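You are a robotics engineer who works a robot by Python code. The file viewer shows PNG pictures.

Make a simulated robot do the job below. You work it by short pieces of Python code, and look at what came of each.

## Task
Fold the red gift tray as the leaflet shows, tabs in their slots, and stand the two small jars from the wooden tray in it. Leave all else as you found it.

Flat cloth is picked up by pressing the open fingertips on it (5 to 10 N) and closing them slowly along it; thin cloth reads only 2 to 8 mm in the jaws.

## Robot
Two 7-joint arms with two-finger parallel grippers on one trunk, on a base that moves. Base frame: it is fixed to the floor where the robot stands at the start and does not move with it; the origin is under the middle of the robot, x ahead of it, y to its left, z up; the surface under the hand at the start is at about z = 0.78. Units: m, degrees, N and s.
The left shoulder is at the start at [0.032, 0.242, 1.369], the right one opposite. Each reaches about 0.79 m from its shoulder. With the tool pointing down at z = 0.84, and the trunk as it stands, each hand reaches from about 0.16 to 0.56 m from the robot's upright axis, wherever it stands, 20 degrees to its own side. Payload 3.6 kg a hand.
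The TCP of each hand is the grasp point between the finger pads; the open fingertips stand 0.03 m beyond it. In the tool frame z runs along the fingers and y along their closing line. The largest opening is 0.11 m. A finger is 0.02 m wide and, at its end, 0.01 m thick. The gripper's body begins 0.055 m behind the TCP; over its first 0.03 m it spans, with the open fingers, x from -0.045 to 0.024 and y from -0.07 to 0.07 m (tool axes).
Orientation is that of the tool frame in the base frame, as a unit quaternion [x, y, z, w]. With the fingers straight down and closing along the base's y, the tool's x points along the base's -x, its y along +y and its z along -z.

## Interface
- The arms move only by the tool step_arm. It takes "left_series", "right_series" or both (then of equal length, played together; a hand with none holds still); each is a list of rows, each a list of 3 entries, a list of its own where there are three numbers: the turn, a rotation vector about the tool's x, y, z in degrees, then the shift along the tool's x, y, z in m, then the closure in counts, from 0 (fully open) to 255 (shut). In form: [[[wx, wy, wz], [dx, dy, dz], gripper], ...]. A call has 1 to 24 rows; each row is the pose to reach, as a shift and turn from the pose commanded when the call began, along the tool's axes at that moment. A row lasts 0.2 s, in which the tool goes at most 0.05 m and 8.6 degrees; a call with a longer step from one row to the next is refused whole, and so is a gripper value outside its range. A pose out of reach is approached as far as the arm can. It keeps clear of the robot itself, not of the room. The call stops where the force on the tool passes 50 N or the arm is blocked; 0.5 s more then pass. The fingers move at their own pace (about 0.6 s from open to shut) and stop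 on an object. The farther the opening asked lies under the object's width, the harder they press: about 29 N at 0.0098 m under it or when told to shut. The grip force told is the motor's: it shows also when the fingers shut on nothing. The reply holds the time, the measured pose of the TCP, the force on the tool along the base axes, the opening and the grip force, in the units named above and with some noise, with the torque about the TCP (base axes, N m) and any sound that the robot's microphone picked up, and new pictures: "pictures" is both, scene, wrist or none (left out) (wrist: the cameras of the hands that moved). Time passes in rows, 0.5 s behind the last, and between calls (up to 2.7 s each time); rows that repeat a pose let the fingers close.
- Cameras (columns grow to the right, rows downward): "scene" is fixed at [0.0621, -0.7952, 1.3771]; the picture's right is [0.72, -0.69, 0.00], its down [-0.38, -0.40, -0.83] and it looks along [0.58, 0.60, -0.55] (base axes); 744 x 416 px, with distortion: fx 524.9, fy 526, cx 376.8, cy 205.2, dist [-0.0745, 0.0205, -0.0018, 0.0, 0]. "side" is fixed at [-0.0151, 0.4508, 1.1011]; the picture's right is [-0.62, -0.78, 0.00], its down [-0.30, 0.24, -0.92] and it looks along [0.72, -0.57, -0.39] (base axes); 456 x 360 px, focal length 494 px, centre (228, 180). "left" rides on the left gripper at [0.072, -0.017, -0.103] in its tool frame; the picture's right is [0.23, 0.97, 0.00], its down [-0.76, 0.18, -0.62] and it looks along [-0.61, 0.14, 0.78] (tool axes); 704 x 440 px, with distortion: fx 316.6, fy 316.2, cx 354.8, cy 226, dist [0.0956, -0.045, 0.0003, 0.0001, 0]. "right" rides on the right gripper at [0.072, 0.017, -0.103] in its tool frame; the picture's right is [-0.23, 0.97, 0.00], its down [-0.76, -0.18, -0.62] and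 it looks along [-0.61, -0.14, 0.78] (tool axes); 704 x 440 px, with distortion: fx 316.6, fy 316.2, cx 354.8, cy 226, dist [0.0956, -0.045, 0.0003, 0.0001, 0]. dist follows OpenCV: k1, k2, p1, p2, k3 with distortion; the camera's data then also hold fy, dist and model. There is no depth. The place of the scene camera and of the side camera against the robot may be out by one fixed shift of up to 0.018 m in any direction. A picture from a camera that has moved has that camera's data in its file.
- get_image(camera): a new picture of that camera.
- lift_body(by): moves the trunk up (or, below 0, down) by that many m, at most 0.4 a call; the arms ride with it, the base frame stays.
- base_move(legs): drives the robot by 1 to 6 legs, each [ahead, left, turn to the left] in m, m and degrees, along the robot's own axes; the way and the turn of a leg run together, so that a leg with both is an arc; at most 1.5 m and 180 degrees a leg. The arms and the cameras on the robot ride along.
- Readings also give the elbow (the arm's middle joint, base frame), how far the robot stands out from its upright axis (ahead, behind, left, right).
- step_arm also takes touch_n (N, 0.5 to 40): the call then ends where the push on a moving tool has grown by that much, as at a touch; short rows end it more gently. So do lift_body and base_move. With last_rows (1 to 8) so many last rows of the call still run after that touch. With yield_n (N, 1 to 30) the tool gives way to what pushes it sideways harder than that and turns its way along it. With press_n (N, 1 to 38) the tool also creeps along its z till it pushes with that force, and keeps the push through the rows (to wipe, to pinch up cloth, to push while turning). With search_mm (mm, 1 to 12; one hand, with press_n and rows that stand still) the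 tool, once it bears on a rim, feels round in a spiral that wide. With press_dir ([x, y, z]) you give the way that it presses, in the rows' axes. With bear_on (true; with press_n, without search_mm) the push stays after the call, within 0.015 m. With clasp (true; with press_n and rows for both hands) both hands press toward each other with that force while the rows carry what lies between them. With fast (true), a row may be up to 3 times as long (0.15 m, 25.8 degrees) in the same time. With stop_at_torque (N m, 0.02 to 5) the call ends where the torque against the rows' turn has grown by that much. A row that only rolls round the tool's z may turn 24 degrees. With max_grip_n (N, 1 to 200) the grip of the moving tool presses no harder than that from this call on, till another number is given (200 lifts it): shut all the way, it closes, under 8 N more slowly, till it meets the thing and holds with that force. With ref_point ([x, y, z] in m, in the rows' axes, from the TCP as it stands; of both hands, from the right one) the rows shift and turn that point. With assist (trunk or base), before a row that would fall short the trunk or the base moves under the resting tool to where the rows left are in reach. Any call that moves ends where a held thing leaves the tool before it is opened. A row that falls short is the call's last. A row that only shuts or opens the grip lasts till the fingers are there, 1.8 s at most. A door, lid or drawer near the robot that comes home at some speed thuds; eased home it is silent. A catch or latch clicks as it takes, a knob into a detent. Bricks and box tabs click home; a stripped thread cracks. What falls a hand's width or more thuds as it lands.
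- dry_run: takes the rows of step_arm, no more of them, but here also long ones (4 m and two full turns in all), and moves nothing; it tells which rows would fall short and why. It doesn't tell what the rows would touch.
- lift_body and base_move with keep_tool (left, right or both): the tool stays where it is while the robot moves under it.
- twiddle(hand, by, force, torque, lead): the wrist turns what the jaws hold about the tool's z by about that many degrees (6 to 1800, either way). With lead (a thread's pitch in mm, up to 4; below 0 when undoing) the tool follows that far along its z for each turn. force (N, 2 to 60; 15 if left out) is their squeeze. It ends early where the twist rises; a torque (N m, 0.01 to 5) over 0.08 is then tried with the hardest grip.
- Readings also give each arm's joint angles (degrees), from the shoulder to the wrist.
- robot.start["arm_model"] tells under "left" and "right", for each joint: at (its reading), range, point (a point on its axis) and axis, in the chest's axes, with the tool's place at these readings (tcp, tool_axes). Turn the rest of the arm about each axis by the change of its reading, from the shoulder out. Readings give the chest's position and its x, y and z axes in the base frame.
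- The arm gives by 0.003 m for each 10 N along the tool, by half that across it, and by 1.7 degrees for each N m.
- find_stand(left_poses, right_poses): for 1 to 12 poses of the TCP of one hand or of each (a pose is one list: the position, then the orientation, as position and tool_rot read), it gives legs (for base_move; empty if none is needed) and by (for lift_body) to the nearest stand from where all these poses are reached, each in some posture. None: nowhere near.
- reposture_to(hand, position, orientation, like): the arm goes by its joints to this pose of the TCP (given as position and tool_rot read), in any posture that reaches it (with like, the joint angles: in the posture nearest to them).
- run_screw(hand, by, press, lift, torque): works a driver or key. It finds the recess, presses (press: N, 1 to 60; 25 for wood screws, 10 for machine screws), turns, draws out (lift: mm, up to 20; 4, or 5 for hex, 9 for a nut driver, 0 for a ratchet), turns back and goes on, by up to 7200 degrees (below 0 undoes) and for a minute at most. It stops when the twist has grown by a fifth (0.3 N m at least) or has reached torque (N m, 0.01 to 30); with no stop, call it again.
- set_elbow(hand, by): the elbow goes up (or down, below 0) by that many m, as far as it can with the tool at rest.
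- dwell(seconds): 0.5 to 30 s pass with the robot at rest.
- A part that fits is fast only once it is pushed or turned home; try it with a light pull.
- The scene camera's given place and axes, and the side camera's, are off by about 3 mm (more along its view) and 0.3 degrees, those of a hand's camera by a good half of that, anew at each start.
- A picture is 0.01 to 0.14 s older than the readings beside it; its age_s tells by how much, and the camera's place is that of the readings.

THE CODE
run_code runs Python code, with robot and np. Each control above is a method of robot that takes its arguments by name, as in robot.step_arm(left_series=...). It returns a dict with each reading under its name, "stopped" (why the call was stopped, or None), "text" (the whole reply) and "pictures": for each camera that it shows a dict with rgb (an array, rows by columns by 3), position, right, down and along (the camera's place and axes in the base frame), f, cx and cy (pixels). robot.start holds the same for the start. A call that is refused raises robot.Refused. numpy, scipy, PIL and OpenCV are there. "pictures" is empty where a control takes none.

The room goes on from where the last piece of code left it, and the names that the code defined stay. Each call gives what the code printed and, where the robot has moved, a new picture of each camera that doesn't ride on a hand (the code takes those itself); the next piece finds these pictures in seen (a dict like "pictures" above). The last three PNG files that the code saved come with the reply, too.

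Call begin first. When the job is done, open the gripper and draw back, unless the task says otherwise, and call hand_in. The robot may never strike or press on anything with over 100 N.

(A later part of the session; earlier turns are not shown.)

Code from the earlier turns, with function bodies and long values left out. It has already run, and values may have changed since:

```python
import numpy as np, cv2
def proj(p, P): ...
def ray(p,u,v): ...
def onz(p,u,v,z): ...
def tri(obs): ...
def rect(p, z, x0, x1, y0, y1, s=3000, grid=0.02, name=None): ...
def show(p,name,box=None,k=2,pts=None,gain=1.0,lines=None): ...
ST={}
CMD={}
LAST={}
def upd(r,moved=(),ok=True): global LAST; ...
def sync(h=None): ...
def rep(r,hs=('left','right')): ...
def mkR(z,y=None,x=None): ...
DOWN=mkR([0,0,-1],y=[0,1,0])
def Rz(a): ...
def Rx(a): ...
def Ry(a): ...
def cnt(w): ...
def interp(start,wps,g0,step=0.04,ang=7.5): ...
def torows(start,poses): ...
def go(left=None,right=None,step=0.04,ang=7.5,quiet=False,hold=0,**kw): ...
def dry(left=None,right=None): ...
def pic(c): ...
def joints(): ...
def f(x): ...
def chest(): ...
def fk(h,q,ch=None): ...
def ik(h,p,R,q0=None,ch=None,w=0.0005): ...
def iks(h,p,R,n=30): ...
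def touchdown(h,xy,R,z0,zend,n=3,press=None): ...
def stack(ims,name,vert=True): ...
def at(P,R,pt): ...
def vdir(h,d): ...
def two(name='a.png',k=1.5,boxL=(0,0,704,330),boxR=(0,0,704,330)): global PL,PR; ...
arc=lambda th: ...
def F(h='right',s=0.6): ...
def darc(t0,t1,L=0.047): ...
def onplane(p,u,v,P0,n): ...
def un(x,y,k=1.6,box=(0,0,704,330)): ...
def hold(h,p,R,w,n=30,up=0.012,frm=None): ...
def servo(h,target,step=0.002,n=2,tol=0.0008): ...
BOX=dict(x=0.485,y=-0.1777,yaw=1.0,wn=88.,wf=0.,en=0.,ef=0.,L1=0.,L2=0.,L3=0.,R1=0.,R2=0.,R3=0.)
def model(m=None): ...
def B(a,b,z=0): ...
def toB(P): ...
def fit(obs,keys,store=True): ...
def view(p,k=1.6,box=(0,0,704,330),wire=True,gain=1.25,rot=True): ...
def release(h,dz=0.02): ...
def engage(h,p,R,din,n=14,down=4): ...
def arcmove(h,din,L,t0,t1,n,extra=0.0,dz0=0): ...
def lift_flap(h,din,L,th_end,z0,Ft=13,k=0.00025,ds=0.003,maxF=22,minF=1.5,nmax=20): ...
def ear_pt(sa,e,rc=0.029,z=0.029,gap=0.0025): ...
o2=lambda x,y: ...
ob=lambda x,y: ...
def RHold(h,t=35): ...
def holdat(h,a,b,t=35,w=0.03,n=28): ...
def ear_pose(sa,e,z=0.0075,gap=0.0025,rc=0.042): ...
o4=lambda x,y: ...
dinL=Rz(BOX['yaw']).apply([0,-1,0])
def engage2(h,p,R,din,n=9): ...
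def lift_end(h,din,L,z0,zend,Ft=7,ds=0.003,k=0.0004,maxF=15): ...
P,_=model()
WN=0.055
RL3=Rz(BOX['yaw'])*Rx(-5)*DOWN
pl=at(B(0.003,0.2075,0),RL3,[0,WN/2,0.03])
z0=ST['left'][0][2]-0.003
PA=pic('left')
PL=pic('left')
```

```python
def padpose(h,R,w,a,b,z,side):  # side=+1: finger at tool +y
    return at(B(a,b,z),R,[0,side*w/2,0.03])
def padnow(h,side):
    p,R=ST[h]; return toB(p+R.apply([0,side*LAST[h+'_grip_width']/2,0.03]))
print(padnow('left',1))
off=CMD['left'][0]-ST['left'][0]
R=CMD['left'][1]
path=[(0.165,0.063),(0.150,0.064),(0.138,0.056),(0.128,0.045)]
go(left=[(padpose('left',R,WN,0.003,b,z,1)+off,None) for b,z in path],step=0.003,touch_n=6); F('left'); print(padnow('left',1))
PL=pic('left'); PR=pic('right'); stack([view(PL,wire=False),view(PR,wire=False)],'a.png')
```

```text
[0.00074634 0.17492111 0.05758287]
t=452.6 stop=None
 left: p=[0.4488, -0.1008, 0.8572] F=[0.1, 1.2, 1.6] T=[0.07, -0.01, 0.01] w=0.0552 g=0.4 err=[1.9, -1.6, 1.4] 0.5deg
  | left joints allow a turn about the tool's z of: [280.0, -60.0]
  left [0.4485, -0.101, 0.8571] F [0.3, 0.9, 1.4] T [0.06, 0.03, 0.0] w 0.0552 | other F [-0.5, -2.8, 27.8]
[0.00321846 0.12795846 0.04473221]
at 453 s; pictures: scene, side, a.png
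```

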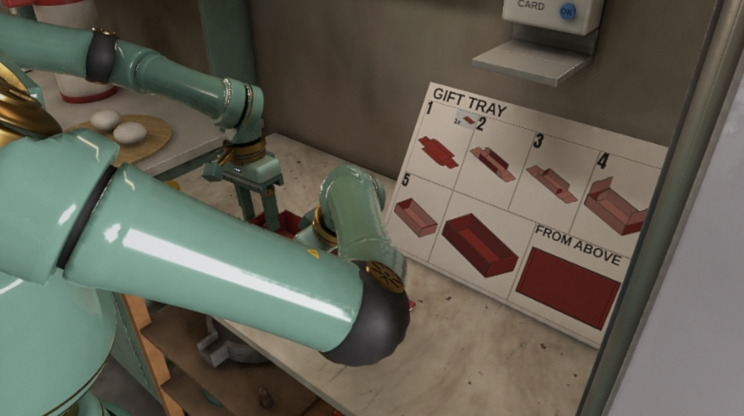

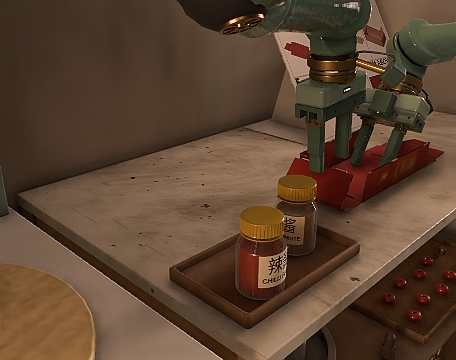

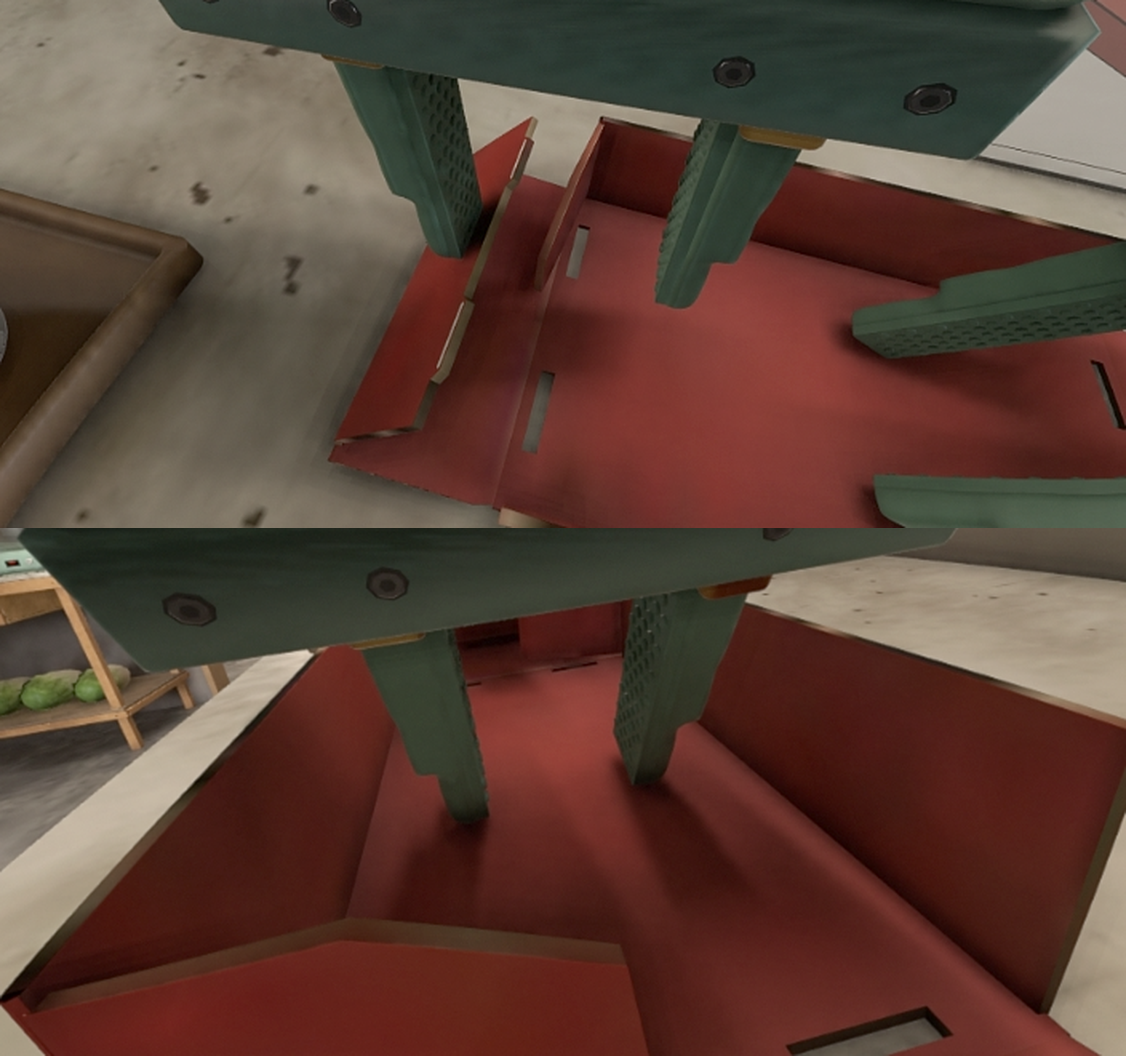

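```python
path=[(0.150,0.050),(0.185,0.050)]
go(left=[(padpose('left',R,WN,0.003,b,z,1)+off,None) for b,z in path],step=0.004,touch_n=6); F('left'); print(padnow('left',1))
PL=pic('left'); view(PL,k=2,wire=False).save('a.png')
```

```text
t=456.6 stop=None
 left: p=[0.4406, -0.0452, 0.8609] F=[-0.2, -0.2, -0.5] T=[0.03, 0.02, -0.01] w=0.055 g=0.0 err=[1.1, -2.5, 0.1] 0.7deg
  | left joints allow a turn about the tool's z of: [270.0, -60.0]
  left [0.4407, -0.0452, 0.8608] F [0.0, -0.7, 0.3] T [-0.02, -0.02, 0.02] w 0.055 | other F [-0.5, -2.0, 27.7]
[0.00278236 0.18413519 0.04839209]
at 457 s; pictures: scene, side, a.png
```

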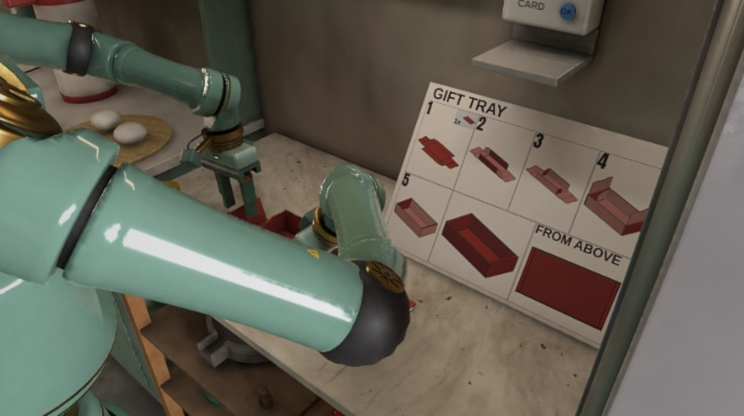

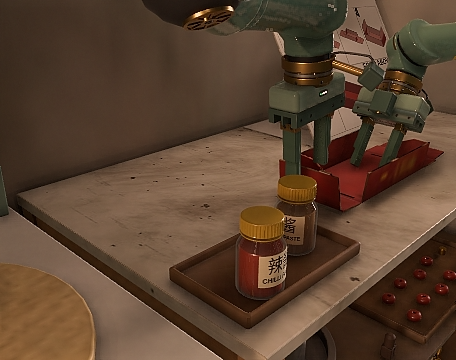

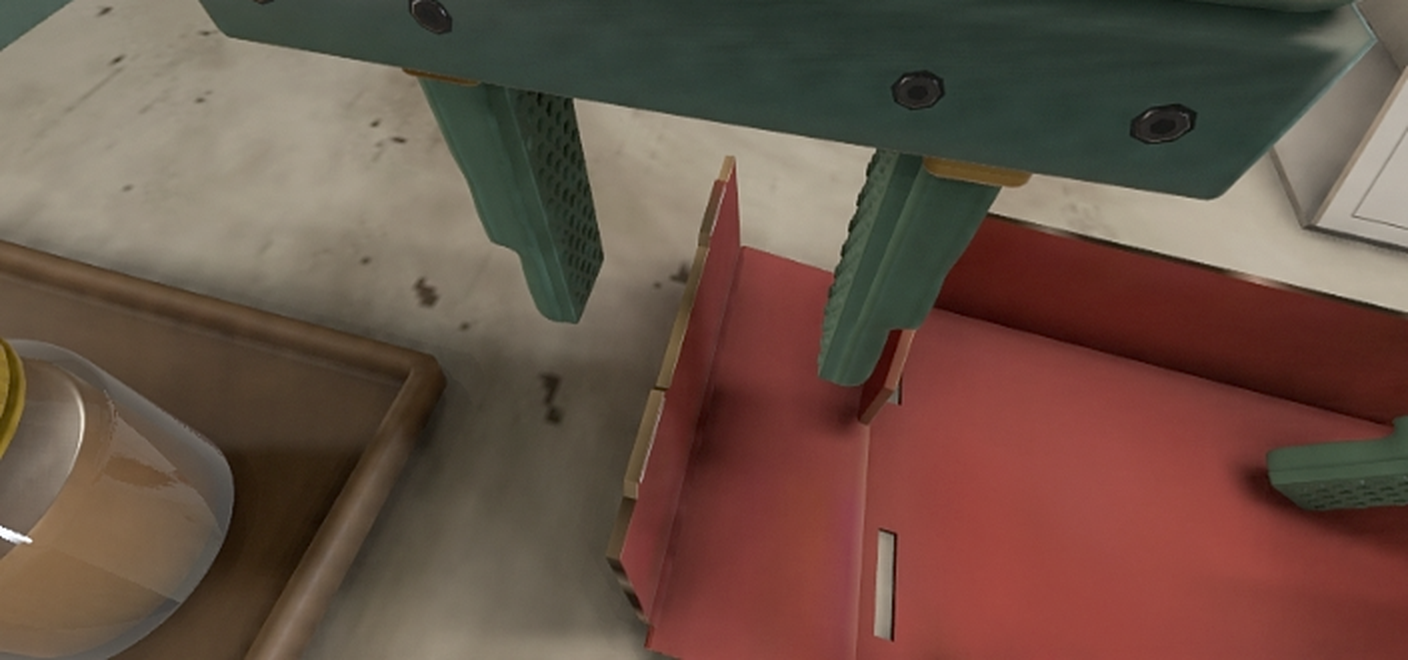

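```python
BOX.update(L1=8,L2=40,L3=35)
fit([(PL,'snLio',o2(878,530)),(PL,'snLii',o2(896,533)),(PL,'snLoo',o2(874,636)),(PL,'snLoi',o2(894,641))],['x','y'])
fit([(PL,'L1f1',o2(745,246)),(PL,'L1n1',o2(648,648)),(PL,'L3f1',o2(735,157)),(PL,'L3n1',o2(621,556))],['L1','L2','L3'])
P,_=model(); print([ (k,np.round(toB(P[k]),4)) for k in ('L1n1','L2n1','L3n1')])
view(PL,k=2).save('a.png')
```

```text
{'x': 0.4587, 'y': -0.2033} res [0.0, 0.6, 0.1, -0.5, -0.1, 0.2, 0.1, -0.3]
{'L1': 6.9246, 'L2': 50.4345, 'L3': 26.6871} res [2.6, 1.8, 0.8, -1.2, 1.2, 2.8, 0.6, -6.3]
[('L1n1', array([-0.0575,  0.1511,  0.0078])), ('L2n1', array([-0.0535,  0.1547,  0.0133])), ('L3n1', array([-0.051 ,  0.1593,  0.0581]))]
at 457 s; pictures: a.png
```

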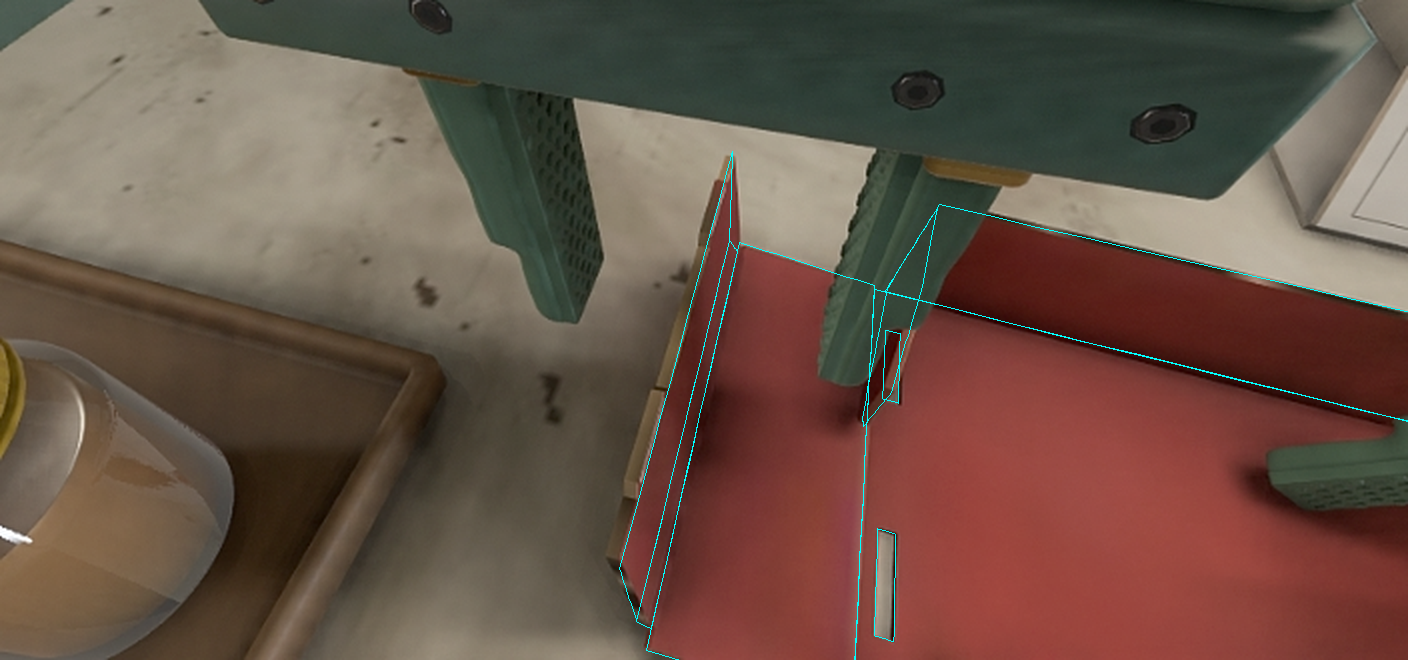

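```python
sync('left')
RE_L=Rz(-90+BOX['yaw'])*DOWN
def sidepose(R,a,b,z): return at(B(a,b,z),R,[-0.01,0,0.03])
RS=Rz(BOX['yaw'])*Rx(-8)*Rz(-90)*DOWN
p0=sidepose(RS,0.005,0.170,0.005)
go(left=[(CMD['left'][0]+[0,0,0.035],None),(p0+[0,0,0.085],RS,cnt(0.035))],step=0.02,quiet=True,hold=1); sync('left')
go(left=[(p0+[0,0,0.012],RS)],step=0.01,quiet=True,hold=1,touch_n=5)
servo('left',p0,step=0.003); F('left')
def sidenow(h):
    p,R=ST[h]; return np.round(toB(p+R.apply([-0.01,0,0.03])),4)
print(sidenow('left'))
go(left=[(CMD['left'][0]+dinL*0.02,None)],step=0.0015,touch_n=3.5); F('left'); print(sidenow('left'))
PL=pic('left'); view(PL,k=2,wire=False).save('a.png')
```

```text
left [0.4383, -0.02, 0.8121] F [0.1, -0.1, -1.1] T [0.0, 0.04, 0.0] w 0.0351 | other F [-0.1, -2.6, 28.3]
[0.0036 0.1705 0.0037]
t=467.9 stop=stopped in row 6 (left hand): the force on the tool changed by as much as was asked; the commanded pose now lies on the row's line, as far along as the tool got
 left: p=[0.4385, -0.0267, 0.8111] F=[0.3, -0.2, 0.4] T=[-0.02, 0.02, 0.02] w=0.0351 g=0.0 err=[-4.0, 13.0, 0.1] 0.5deg
  | left joints allow a turn about the tool's z of: [170.0, -160.0]
  | stopped in row 6 (left hand): the force on the tool changed by as much as was asked; the commanded pose now lies on the row's line, as far along as the tool got
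  left [0.4385, -0.0265, 0.811] F [-0.1, -0.3, 0.1] T [-0.02, -0.01, 0.01] w 0.0351 | other F [0.0, -3.9, 27.6]
[0.003  0.164  0.0026]
at 469 s; pictures: scene, side, a.png
```

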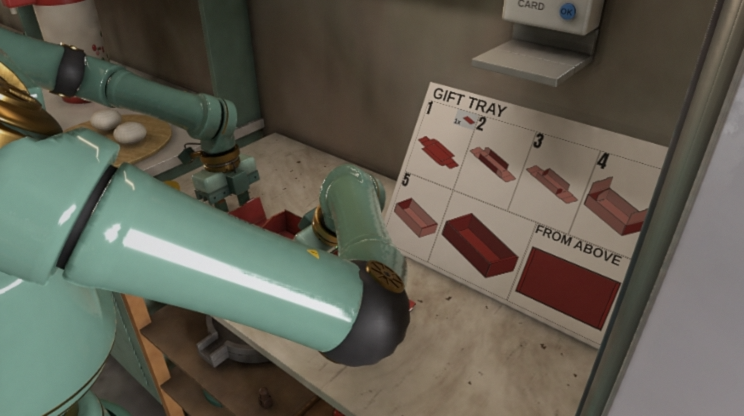

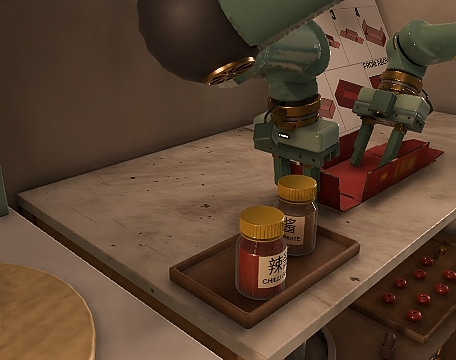

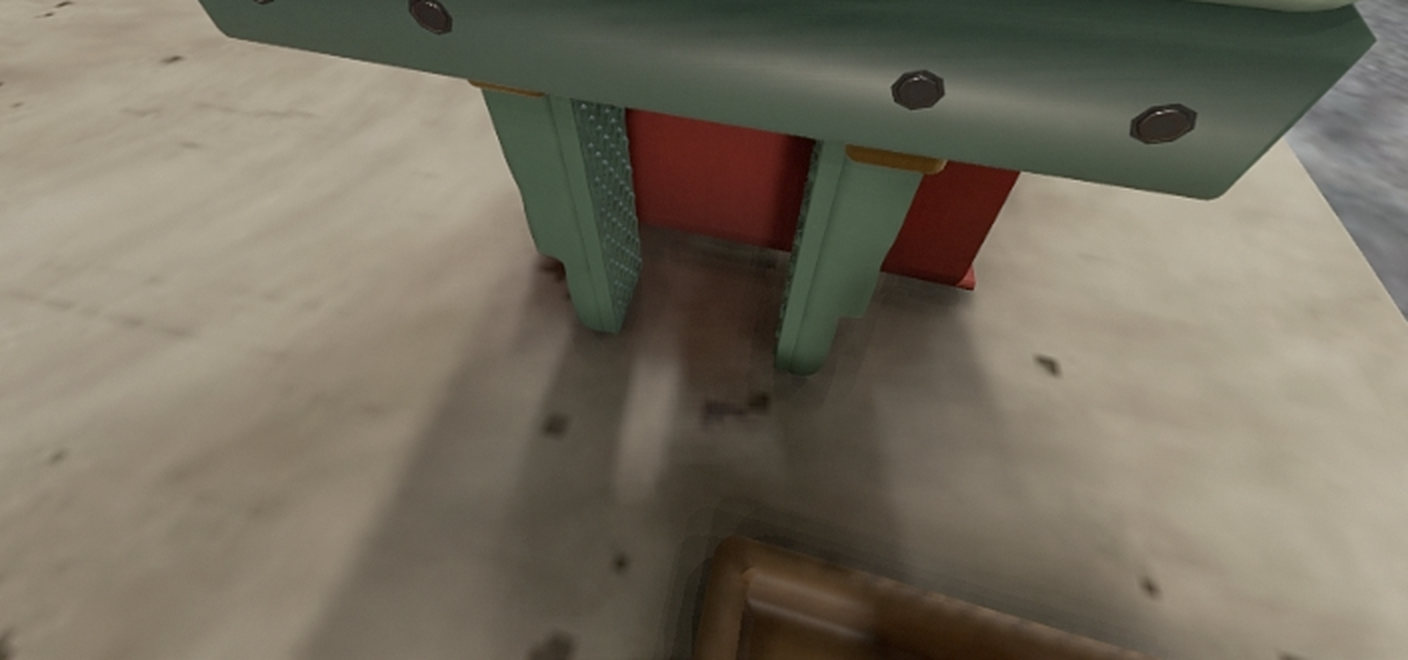

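```python
go(left=[(CMD['left'][0]+[0,0,0.002],None)],quiet=True)
go(left=[(None,None)],hold=7,press_n=7,press_dir=vdir('left',dinL),quiet=True); F('left'); print(sidenow('left'))
z0=ST['left'][0][2]-0.008
ok=lift_flap('left',dinL,0.055,42,z0,Ft=6,ds=0.004,maxF=14,minF=1.0); print(sidenow('left'))
PL=pic('left'); PR=pic('right'); stack([view(PL,wire=False),view(PR,wire=False)],'a.png')
```

```text
left [0.4417, -0.038, 0.8142] F [-1.5, 6.0, 1.3] T [0.1, 0.04, -0.12] w 0.0349 | other F [0.1, -2.6, 28.7]
[0.0046 0.1524 0.0057]
13  left [0.4419, -0.0382, 0.8167] F [-3.2, 4.2, 0.9] T [0.13, 0.06, -0.19] w 0.0354 | other F [1.0, -2.4, 29.0]
15  left [0.4424, -0.0402, 0.8186] F [-1.7, 8.3, 0.7] T [0.19, 0.07, -0.08] w 0.0353 | other F [-0.3, -3.8, 29.0]
17  left [0.4423, -0.0404, 0.8241] F [-1.1, 4.3, -0.5] T [0.12, 0.03, -0.09] w 0.0349 | other F [0.1, -2.8, 29.6]
23  left [0.4425, -0.0428, 0.8276] F [-1.6, 6.2, 0.9] T [0.19, 0.04, -0.04] w 0.0347 | other F [-0.1, -3.5, 28.1]
27  left [0.4429, -0.0449, 0.8314] F [-2.3, 6.2, 0.9] T [0.15, 0.04, -0.12] w 0.0352 | other F [0.0, -2.9, 28.6]
31  left [0.4438, -0.0465, 0.8357] F [-2.6, 3.2, 1.0] T [0.08, 0.11, -0.1] w 0.0352 | other F [0.0, -2.4, 28.8]
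37  left [0.4435, -0.051, 0.8386] F [-0.7, 4.3, 1.5] T [0.11, 0.05, -0.11] w 0.0352 | other F [0.6, -2.2, 28.2]
40  left [0.444, -0.051, 0.8412] F [-1.8, 3.6, -0.5] T [0.1, 0.05, -0.09] w 0.035 | other F [0.7, -3.2, 28.7]
44  left [0.4462, -0.0547, 0.845] F [-0.6, 3.4, 1.7] T [0.07, 0.02, -0.07] w 0.0349 | other F [0.2, -3.8, 28.8]
[0.0069 0.1351 0.0366]
at 484 s; pictures: scene, side, a.png
```

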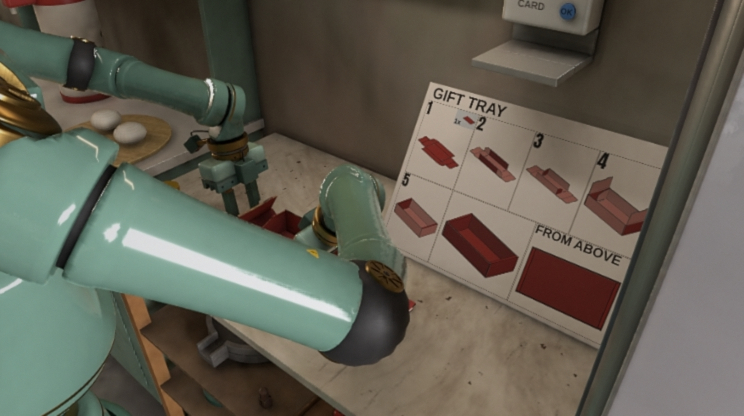

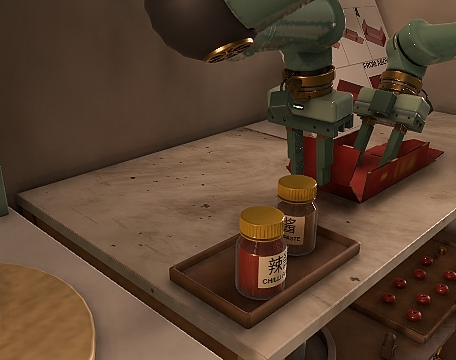

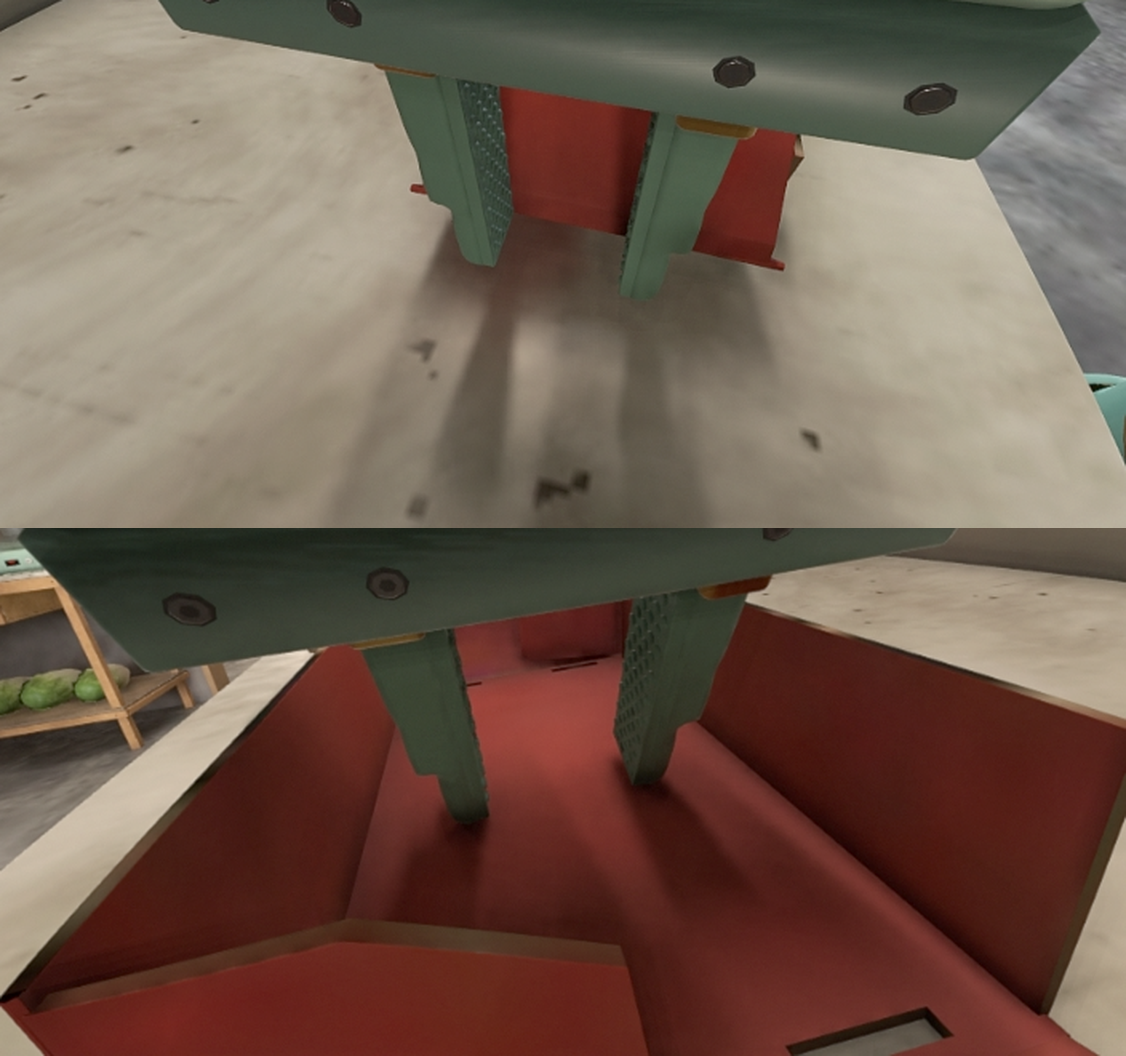

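```python
p=CMD['left'][0].copy()
go(left=[(p+dinL*0.006+[0,0,0.002],None),(p+dinL*0.014+[0,0,0.002],None)],step=0.002,quiet=True); F('left'); print(sidenow('left'))
go(left=[(p+dinL*0.028+[0,0,0.0],None)],step=0.002,touch_n=6,quiet=True); F('left'); print(sidenow('left'))
go(left=[(CMD['left'][0]+dinL*0.010,None)],step=0.001,touch_n=4,quiet=True); F('left'); print(sidenow('left'))
BOX['L1']=90
PL=pic('left'); PR=pic('right'); stack([view(PL),view(PR,wire=False)],'a.png')
```

```text
left [0.4469, -0.0687, 0.8533] F [-2.4, 9.2, 16.1] T [0.02, 0.11, -0.01] w 0.0349 | other F [1.6, -3.7, 27.1]
[0.0058 0.1211 0.0449]
t=487.3 stop=stopped in row 4 (left hand): the force on the tool changed by as much as was asked; the commanded pose now lies on the row's line, as far along as the tool got
 left: p=[0.4477, -0.071, 0.8558] F=[-0.8, 2.2, 2.1] T=[-0.01, 0.0, -0.03] w=0.0349 g=0.1 err=[0.1, 11.2, 10.8] 0.4deg
  | left joints allow a turn about the tool's z of: [180.0, -160.0]
  | stopped in row 4 (left hand): the force on the tool changed by as much as was asked; the commanded pose now lies on the row's line, as far along as the tool got
  left [0.4477, -0.071, 0.8558] F [0.2, 1.3, 2.4] T [0.03, -0.04, -0.01] w 0.0349 | other F [-0.7, -2.6, 28.0]
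[0.0063 0.1187 0.0474]
t=489.2 stop=stopped in row 4 (left hand): the force on the tool changed by as much as was asked; the commanded pose now lies on the row's line, as far along as the tool got
 left: p=[0.4478, -0.0713, 0.8559] F=[-0.5, 2.0, 1.2] T=[0.02, 0.01, -0.04] w=0.0349 g=0.0 err=[-1.2, 9.6, 0.1] 0.1deg
  | left joints allow a turn about the tool's z of: [180.0, -160.0]
  | stopped in row 4 (left hand): the force on the tool changed by as much as was asked; the commanded pose now lies on the row's line, as far along as the tool got
  left [0.4478, -0.0714, 0.8559] F [0.1, 3.7, 3.6] T [0.02, -0.03, -0.05] w 0.0349 | other F [1.2, -3.3, 28.1]
[0.0064 0.1183 0.0475]
at 490 s; pictures: scene, side, a.png
```

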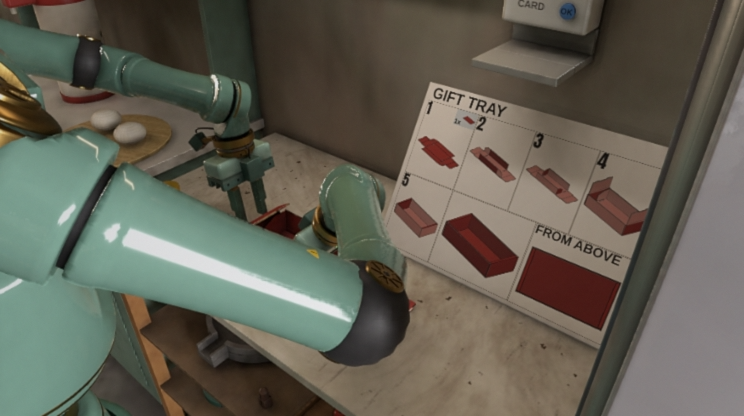

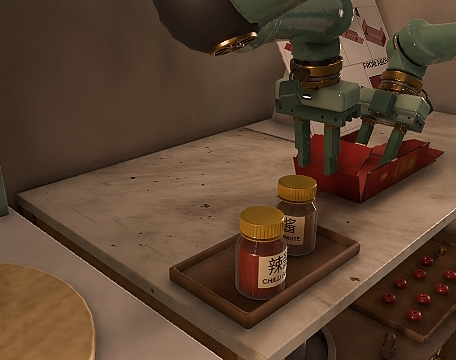

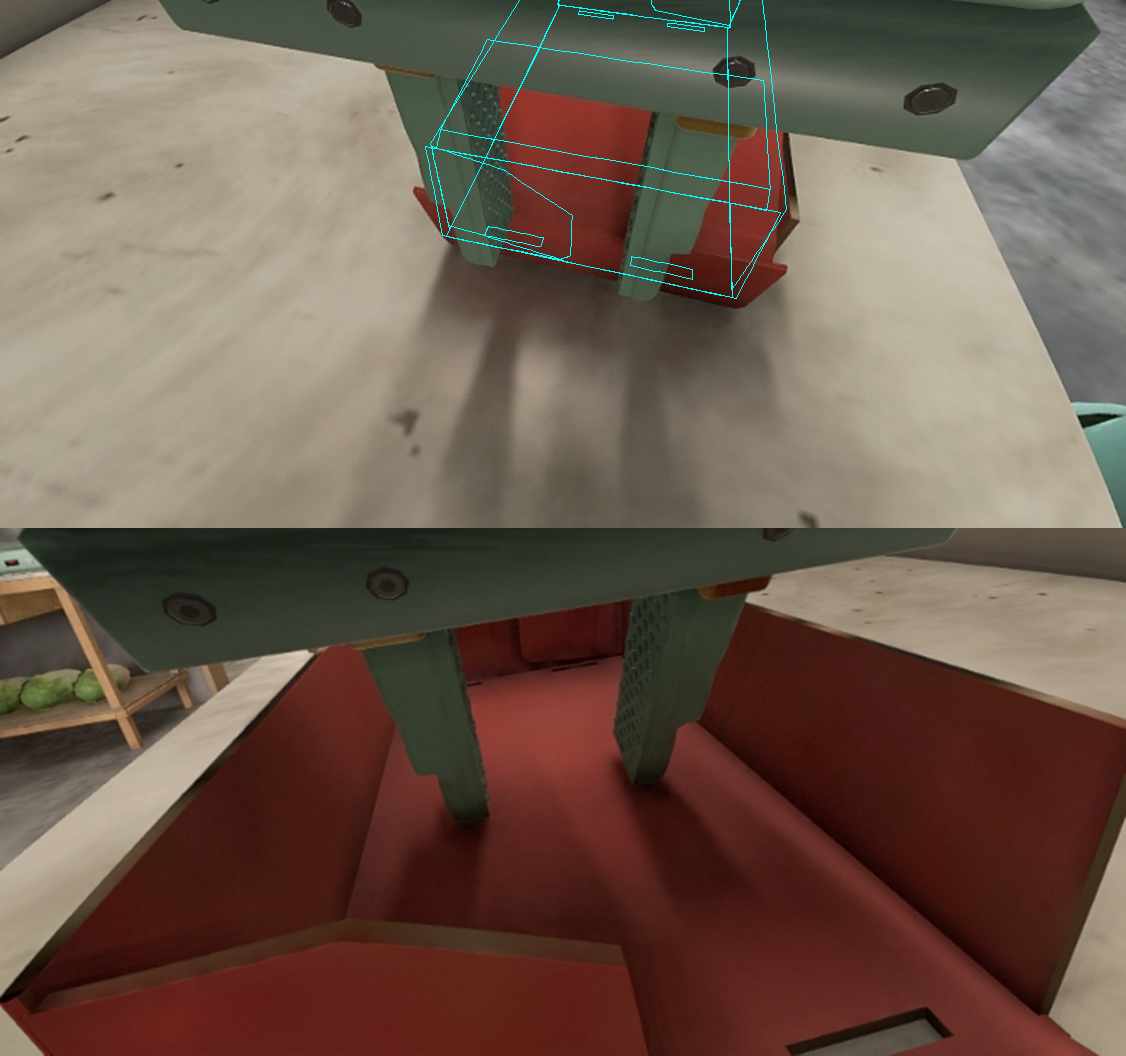

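```python
sync('left')
go(left=[(sidepose(RS,0.004,0.135,0.048),RS),(sidepose(RS,0.004,0.155,0.044),RS),(sidepose(RS,0.004,0.155,0.024),RS)],step=0.005,quiet=True,hold=1); F('left'); print(sidenow('left'))
off=CMD['left'][0]-ST['left'][0]
go(left=[(sidepose(RS,0.004,0.135,0.026)+off,None),(sidepose(RS,0.004,0.112,0.034)+off,None)],step=0.002,touch_n=8); F('left'); print(sidenow('left'))
go(left=[(CMD['left'][0]+dinL*0.014,None)],step=0.001,touch_n=5,quiet=True); F('left'); print(sidenow('left'))
PL=pic('left'); PR=pic('right'); stack([view(PL),view(PR,wire=False)],'a.png')
```

```text
left [0.4413, -0.0372, 0.8308] F [0.3, 0.3, 0.0] T [0.0, 0.01, -0.01] w 0.0351 | other F [0.3, -3.0, 28.6]
[0.0046 0.1529 0.0225]
t=498.5 stop=None
 left: p=[0.445, -0.0771, 0.8417] F=[0.8, 1.6, -0.1] T=[0.02, -0.01, -0.01] w=0.035 g=0.1 err=[-0.4, -1.4, -2.1] 0.2deg
  | left joints allow a turn about the tool's z of: [180.0, -160.0]
  left [0.445, -0.0775, 0.8419] F [0.7, 0.5, -0.2] T [0.0, 0.01, -0.03] w 0.035 | other F [0.0, -2.6, 29.0]
[0.0031 0.1124 0.0336]
t=502.2 stop=stopped in row 13 (left hand): the force on the tool changed by as much as was asked; the commanded pose now lies on the row's line, as far along as the tool got
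 left: p=[0.4478, -0.0872, 0.8409] F=[-1.7, 3.8, 0.8] T=[0.12, 0.0, -0.03] w=0.0348 g=0.0 err=[0.6, 2.4, -2.9] 0.5deg
  | left joints allow a turn about the tool's z of: [180.0, -150.0]
  | stopped in row 13 (left hand): the force on the tool changed by as much as was asked; the commanded pose now lies on the row's line, as far along as the tool got
  left [0.4465, -0.0862, 0.8415] F [-0.3, 3.2, -0.8] T [0.07, 0.02, -0.02] w 0.0348 | other F [0.6, -3.0, 28.4]
[0.0032 0.1038 0.0331]
at 503 s; pictures: scene, side, a.png
```

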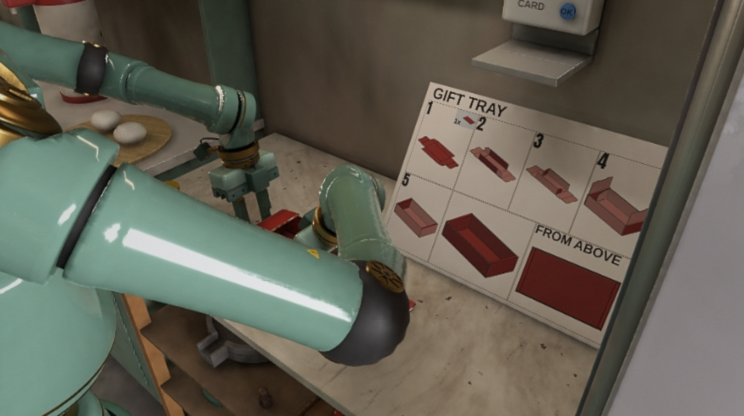

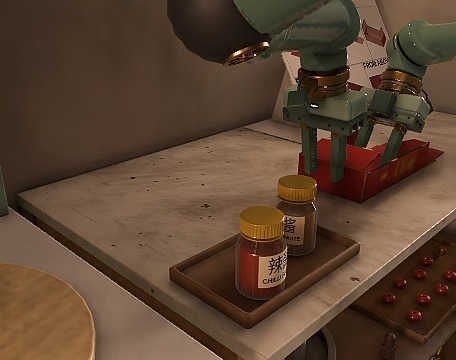

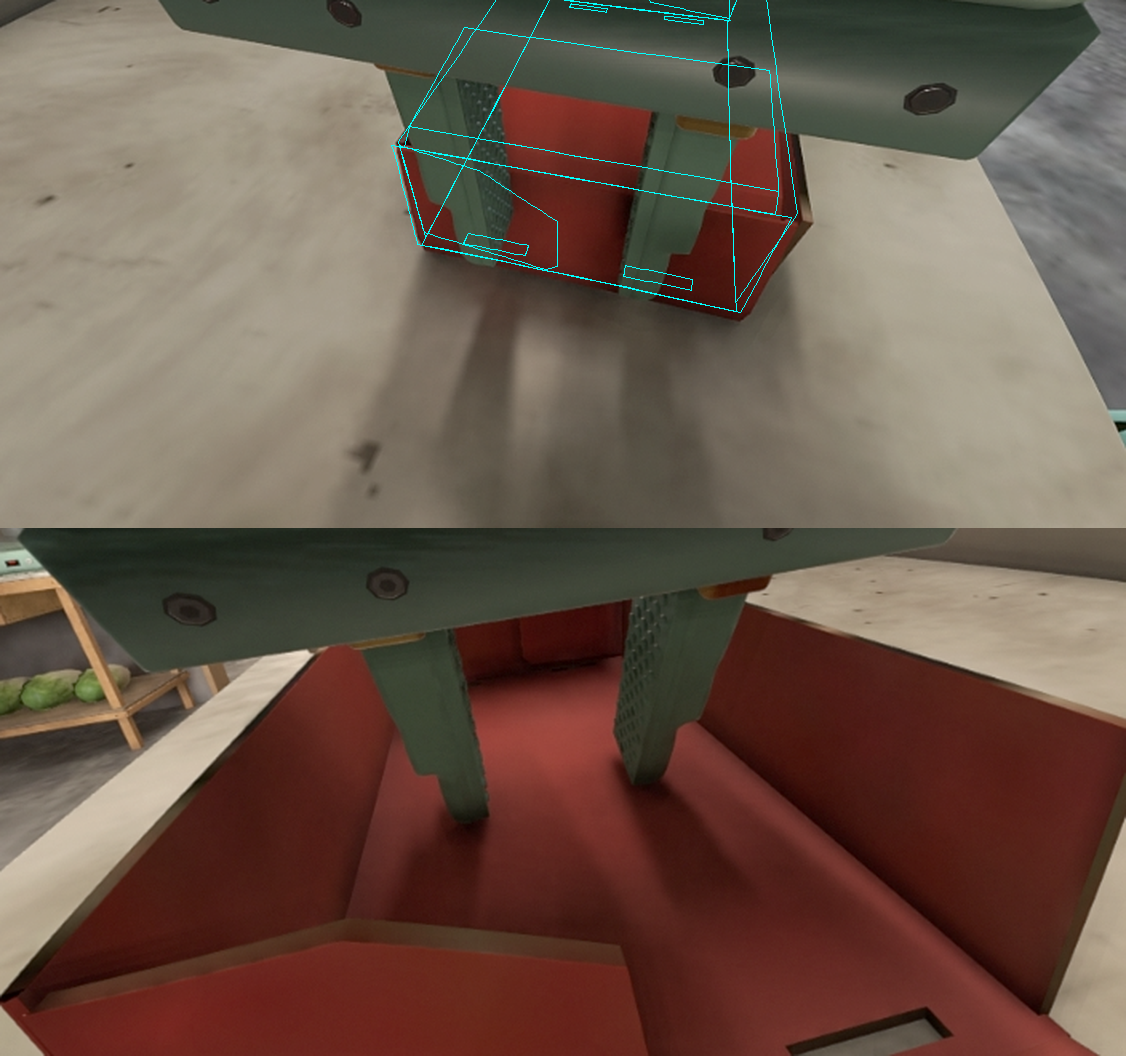

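```python
go(left=[(CMD['left'][0]-dinL*0.04,None)],step=0.004,quiet=True); sync('left')
RD=Rz(BOX['yaw'])*DOWN
go(left=[(CMD['left'][0]-dinL*0.01+[0,0,0.07],None),(B(0.0,0.13,0.15),RD,0)],step=0.02,quiet=True,hold=2); sync('left')
BOX['L1']=60
PL=pic('left'); view(PL,k=2).save('a.png'); view(PL,k=2,wire=False).save('b.png')
```

```text
at 509 s; pictures: scene, side, a.png, b.png
```

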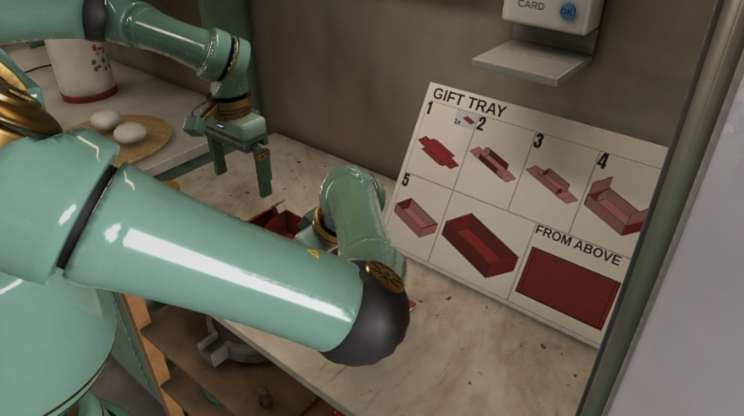

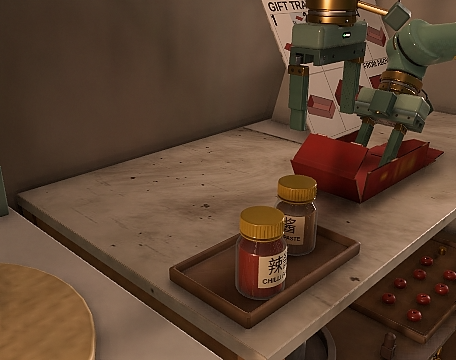

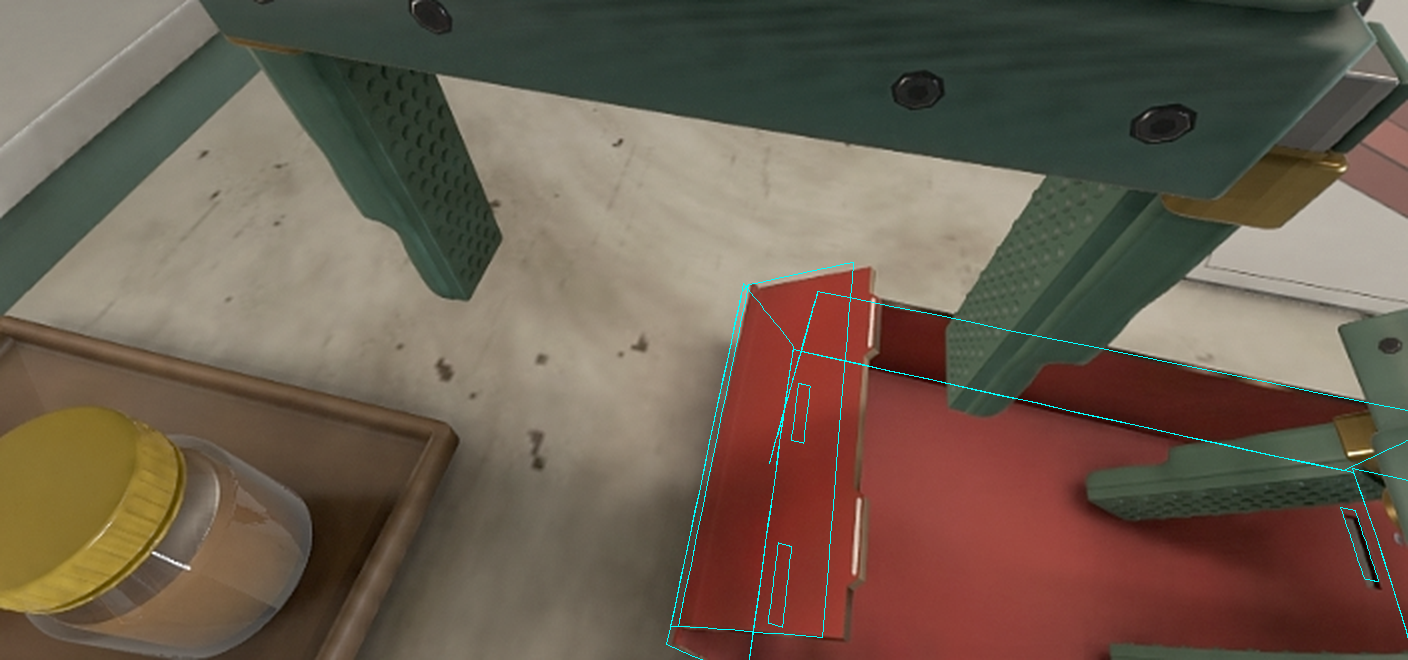

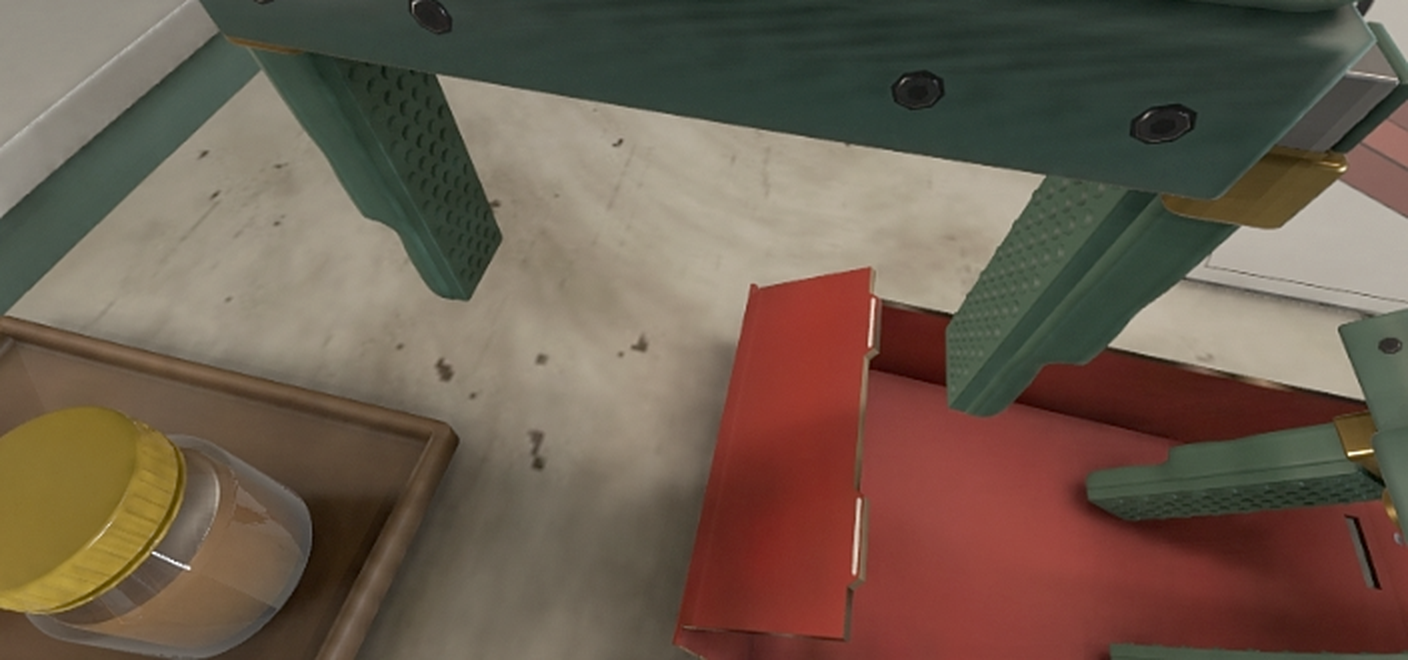

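```python
BOX.update(L1=64,L2=52,L3=29)
release('right',0.015)
go(right=[(CMD['right'][0]+[0,0,0.06],None),(B(0,-0.17,0.13),RD,0)],step=0.02,quiet=True,hold=2); sync()
R=RHold('left',8); ph=at(B(0,-0.005,0.002),R,[0.01,0,0.03])
go(left=[(ph+[0,0,0.11],R,cnt(0.04)),(ph+[0,0,0.04],R)],step=0.02,quiet=True,hold=1); sync()
holdat('left',0,-0.005,t=8,w=0.04,n=30); joints()
PR=pic('right'); PL=pic('left'); stack([view(PR),view(PL)],'a.png')
```

```text
t=521.7 stop=stopped in row 7 (left hand): the force on the tool changed by as much as was asked; the commanded pose now lies on the row's line, as far along as the tool got
 left: p=[0.4579, -0.2122, 0.8141] F=[-0.4, -0.4, 1.7] T=[-0.07, -0.06, -0.02] w=0.0404 g=0.2 err=[-2.2, 1.7, 9.0] 0.2deg
  | left joints allow a turn about the tool's z of: [180.0, -160.0]
  | stopped in row 7 (left hand): the force on the tool changed by as much as was asked; the commanded pose now lies on the row's line, as far along as the tool got
t=523.3 stop=None
 left: p=[0.4592, -0.212, 0.8134] F=[-1.3, 2.9, 31.0] T=[0.25, 0.12, 0.03] w=0.0405 g=0.0 err=[1.3, 0.2, -0.7] 0.2deg
  | left joints allow a turn about the tool's z of: [180.0, -160.0]
L [63.4, 5.2, -84.9, 74.9, 85.7, -89.6, 13.8] [0.3386, 0.0714, 1.05] 
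R [78.8, 42.5, -88.1, 100.7, 105.5, -99.2, 81.8] [0.3092, -0.6, 1.1444] 
base [0.0178, -0.1659, -0.1] chest [0.0526, -0.167, 1.2235] [0.524, 0.284, 0.307, 0.496]
at 523 s; pictures: scene, side, a.png
```

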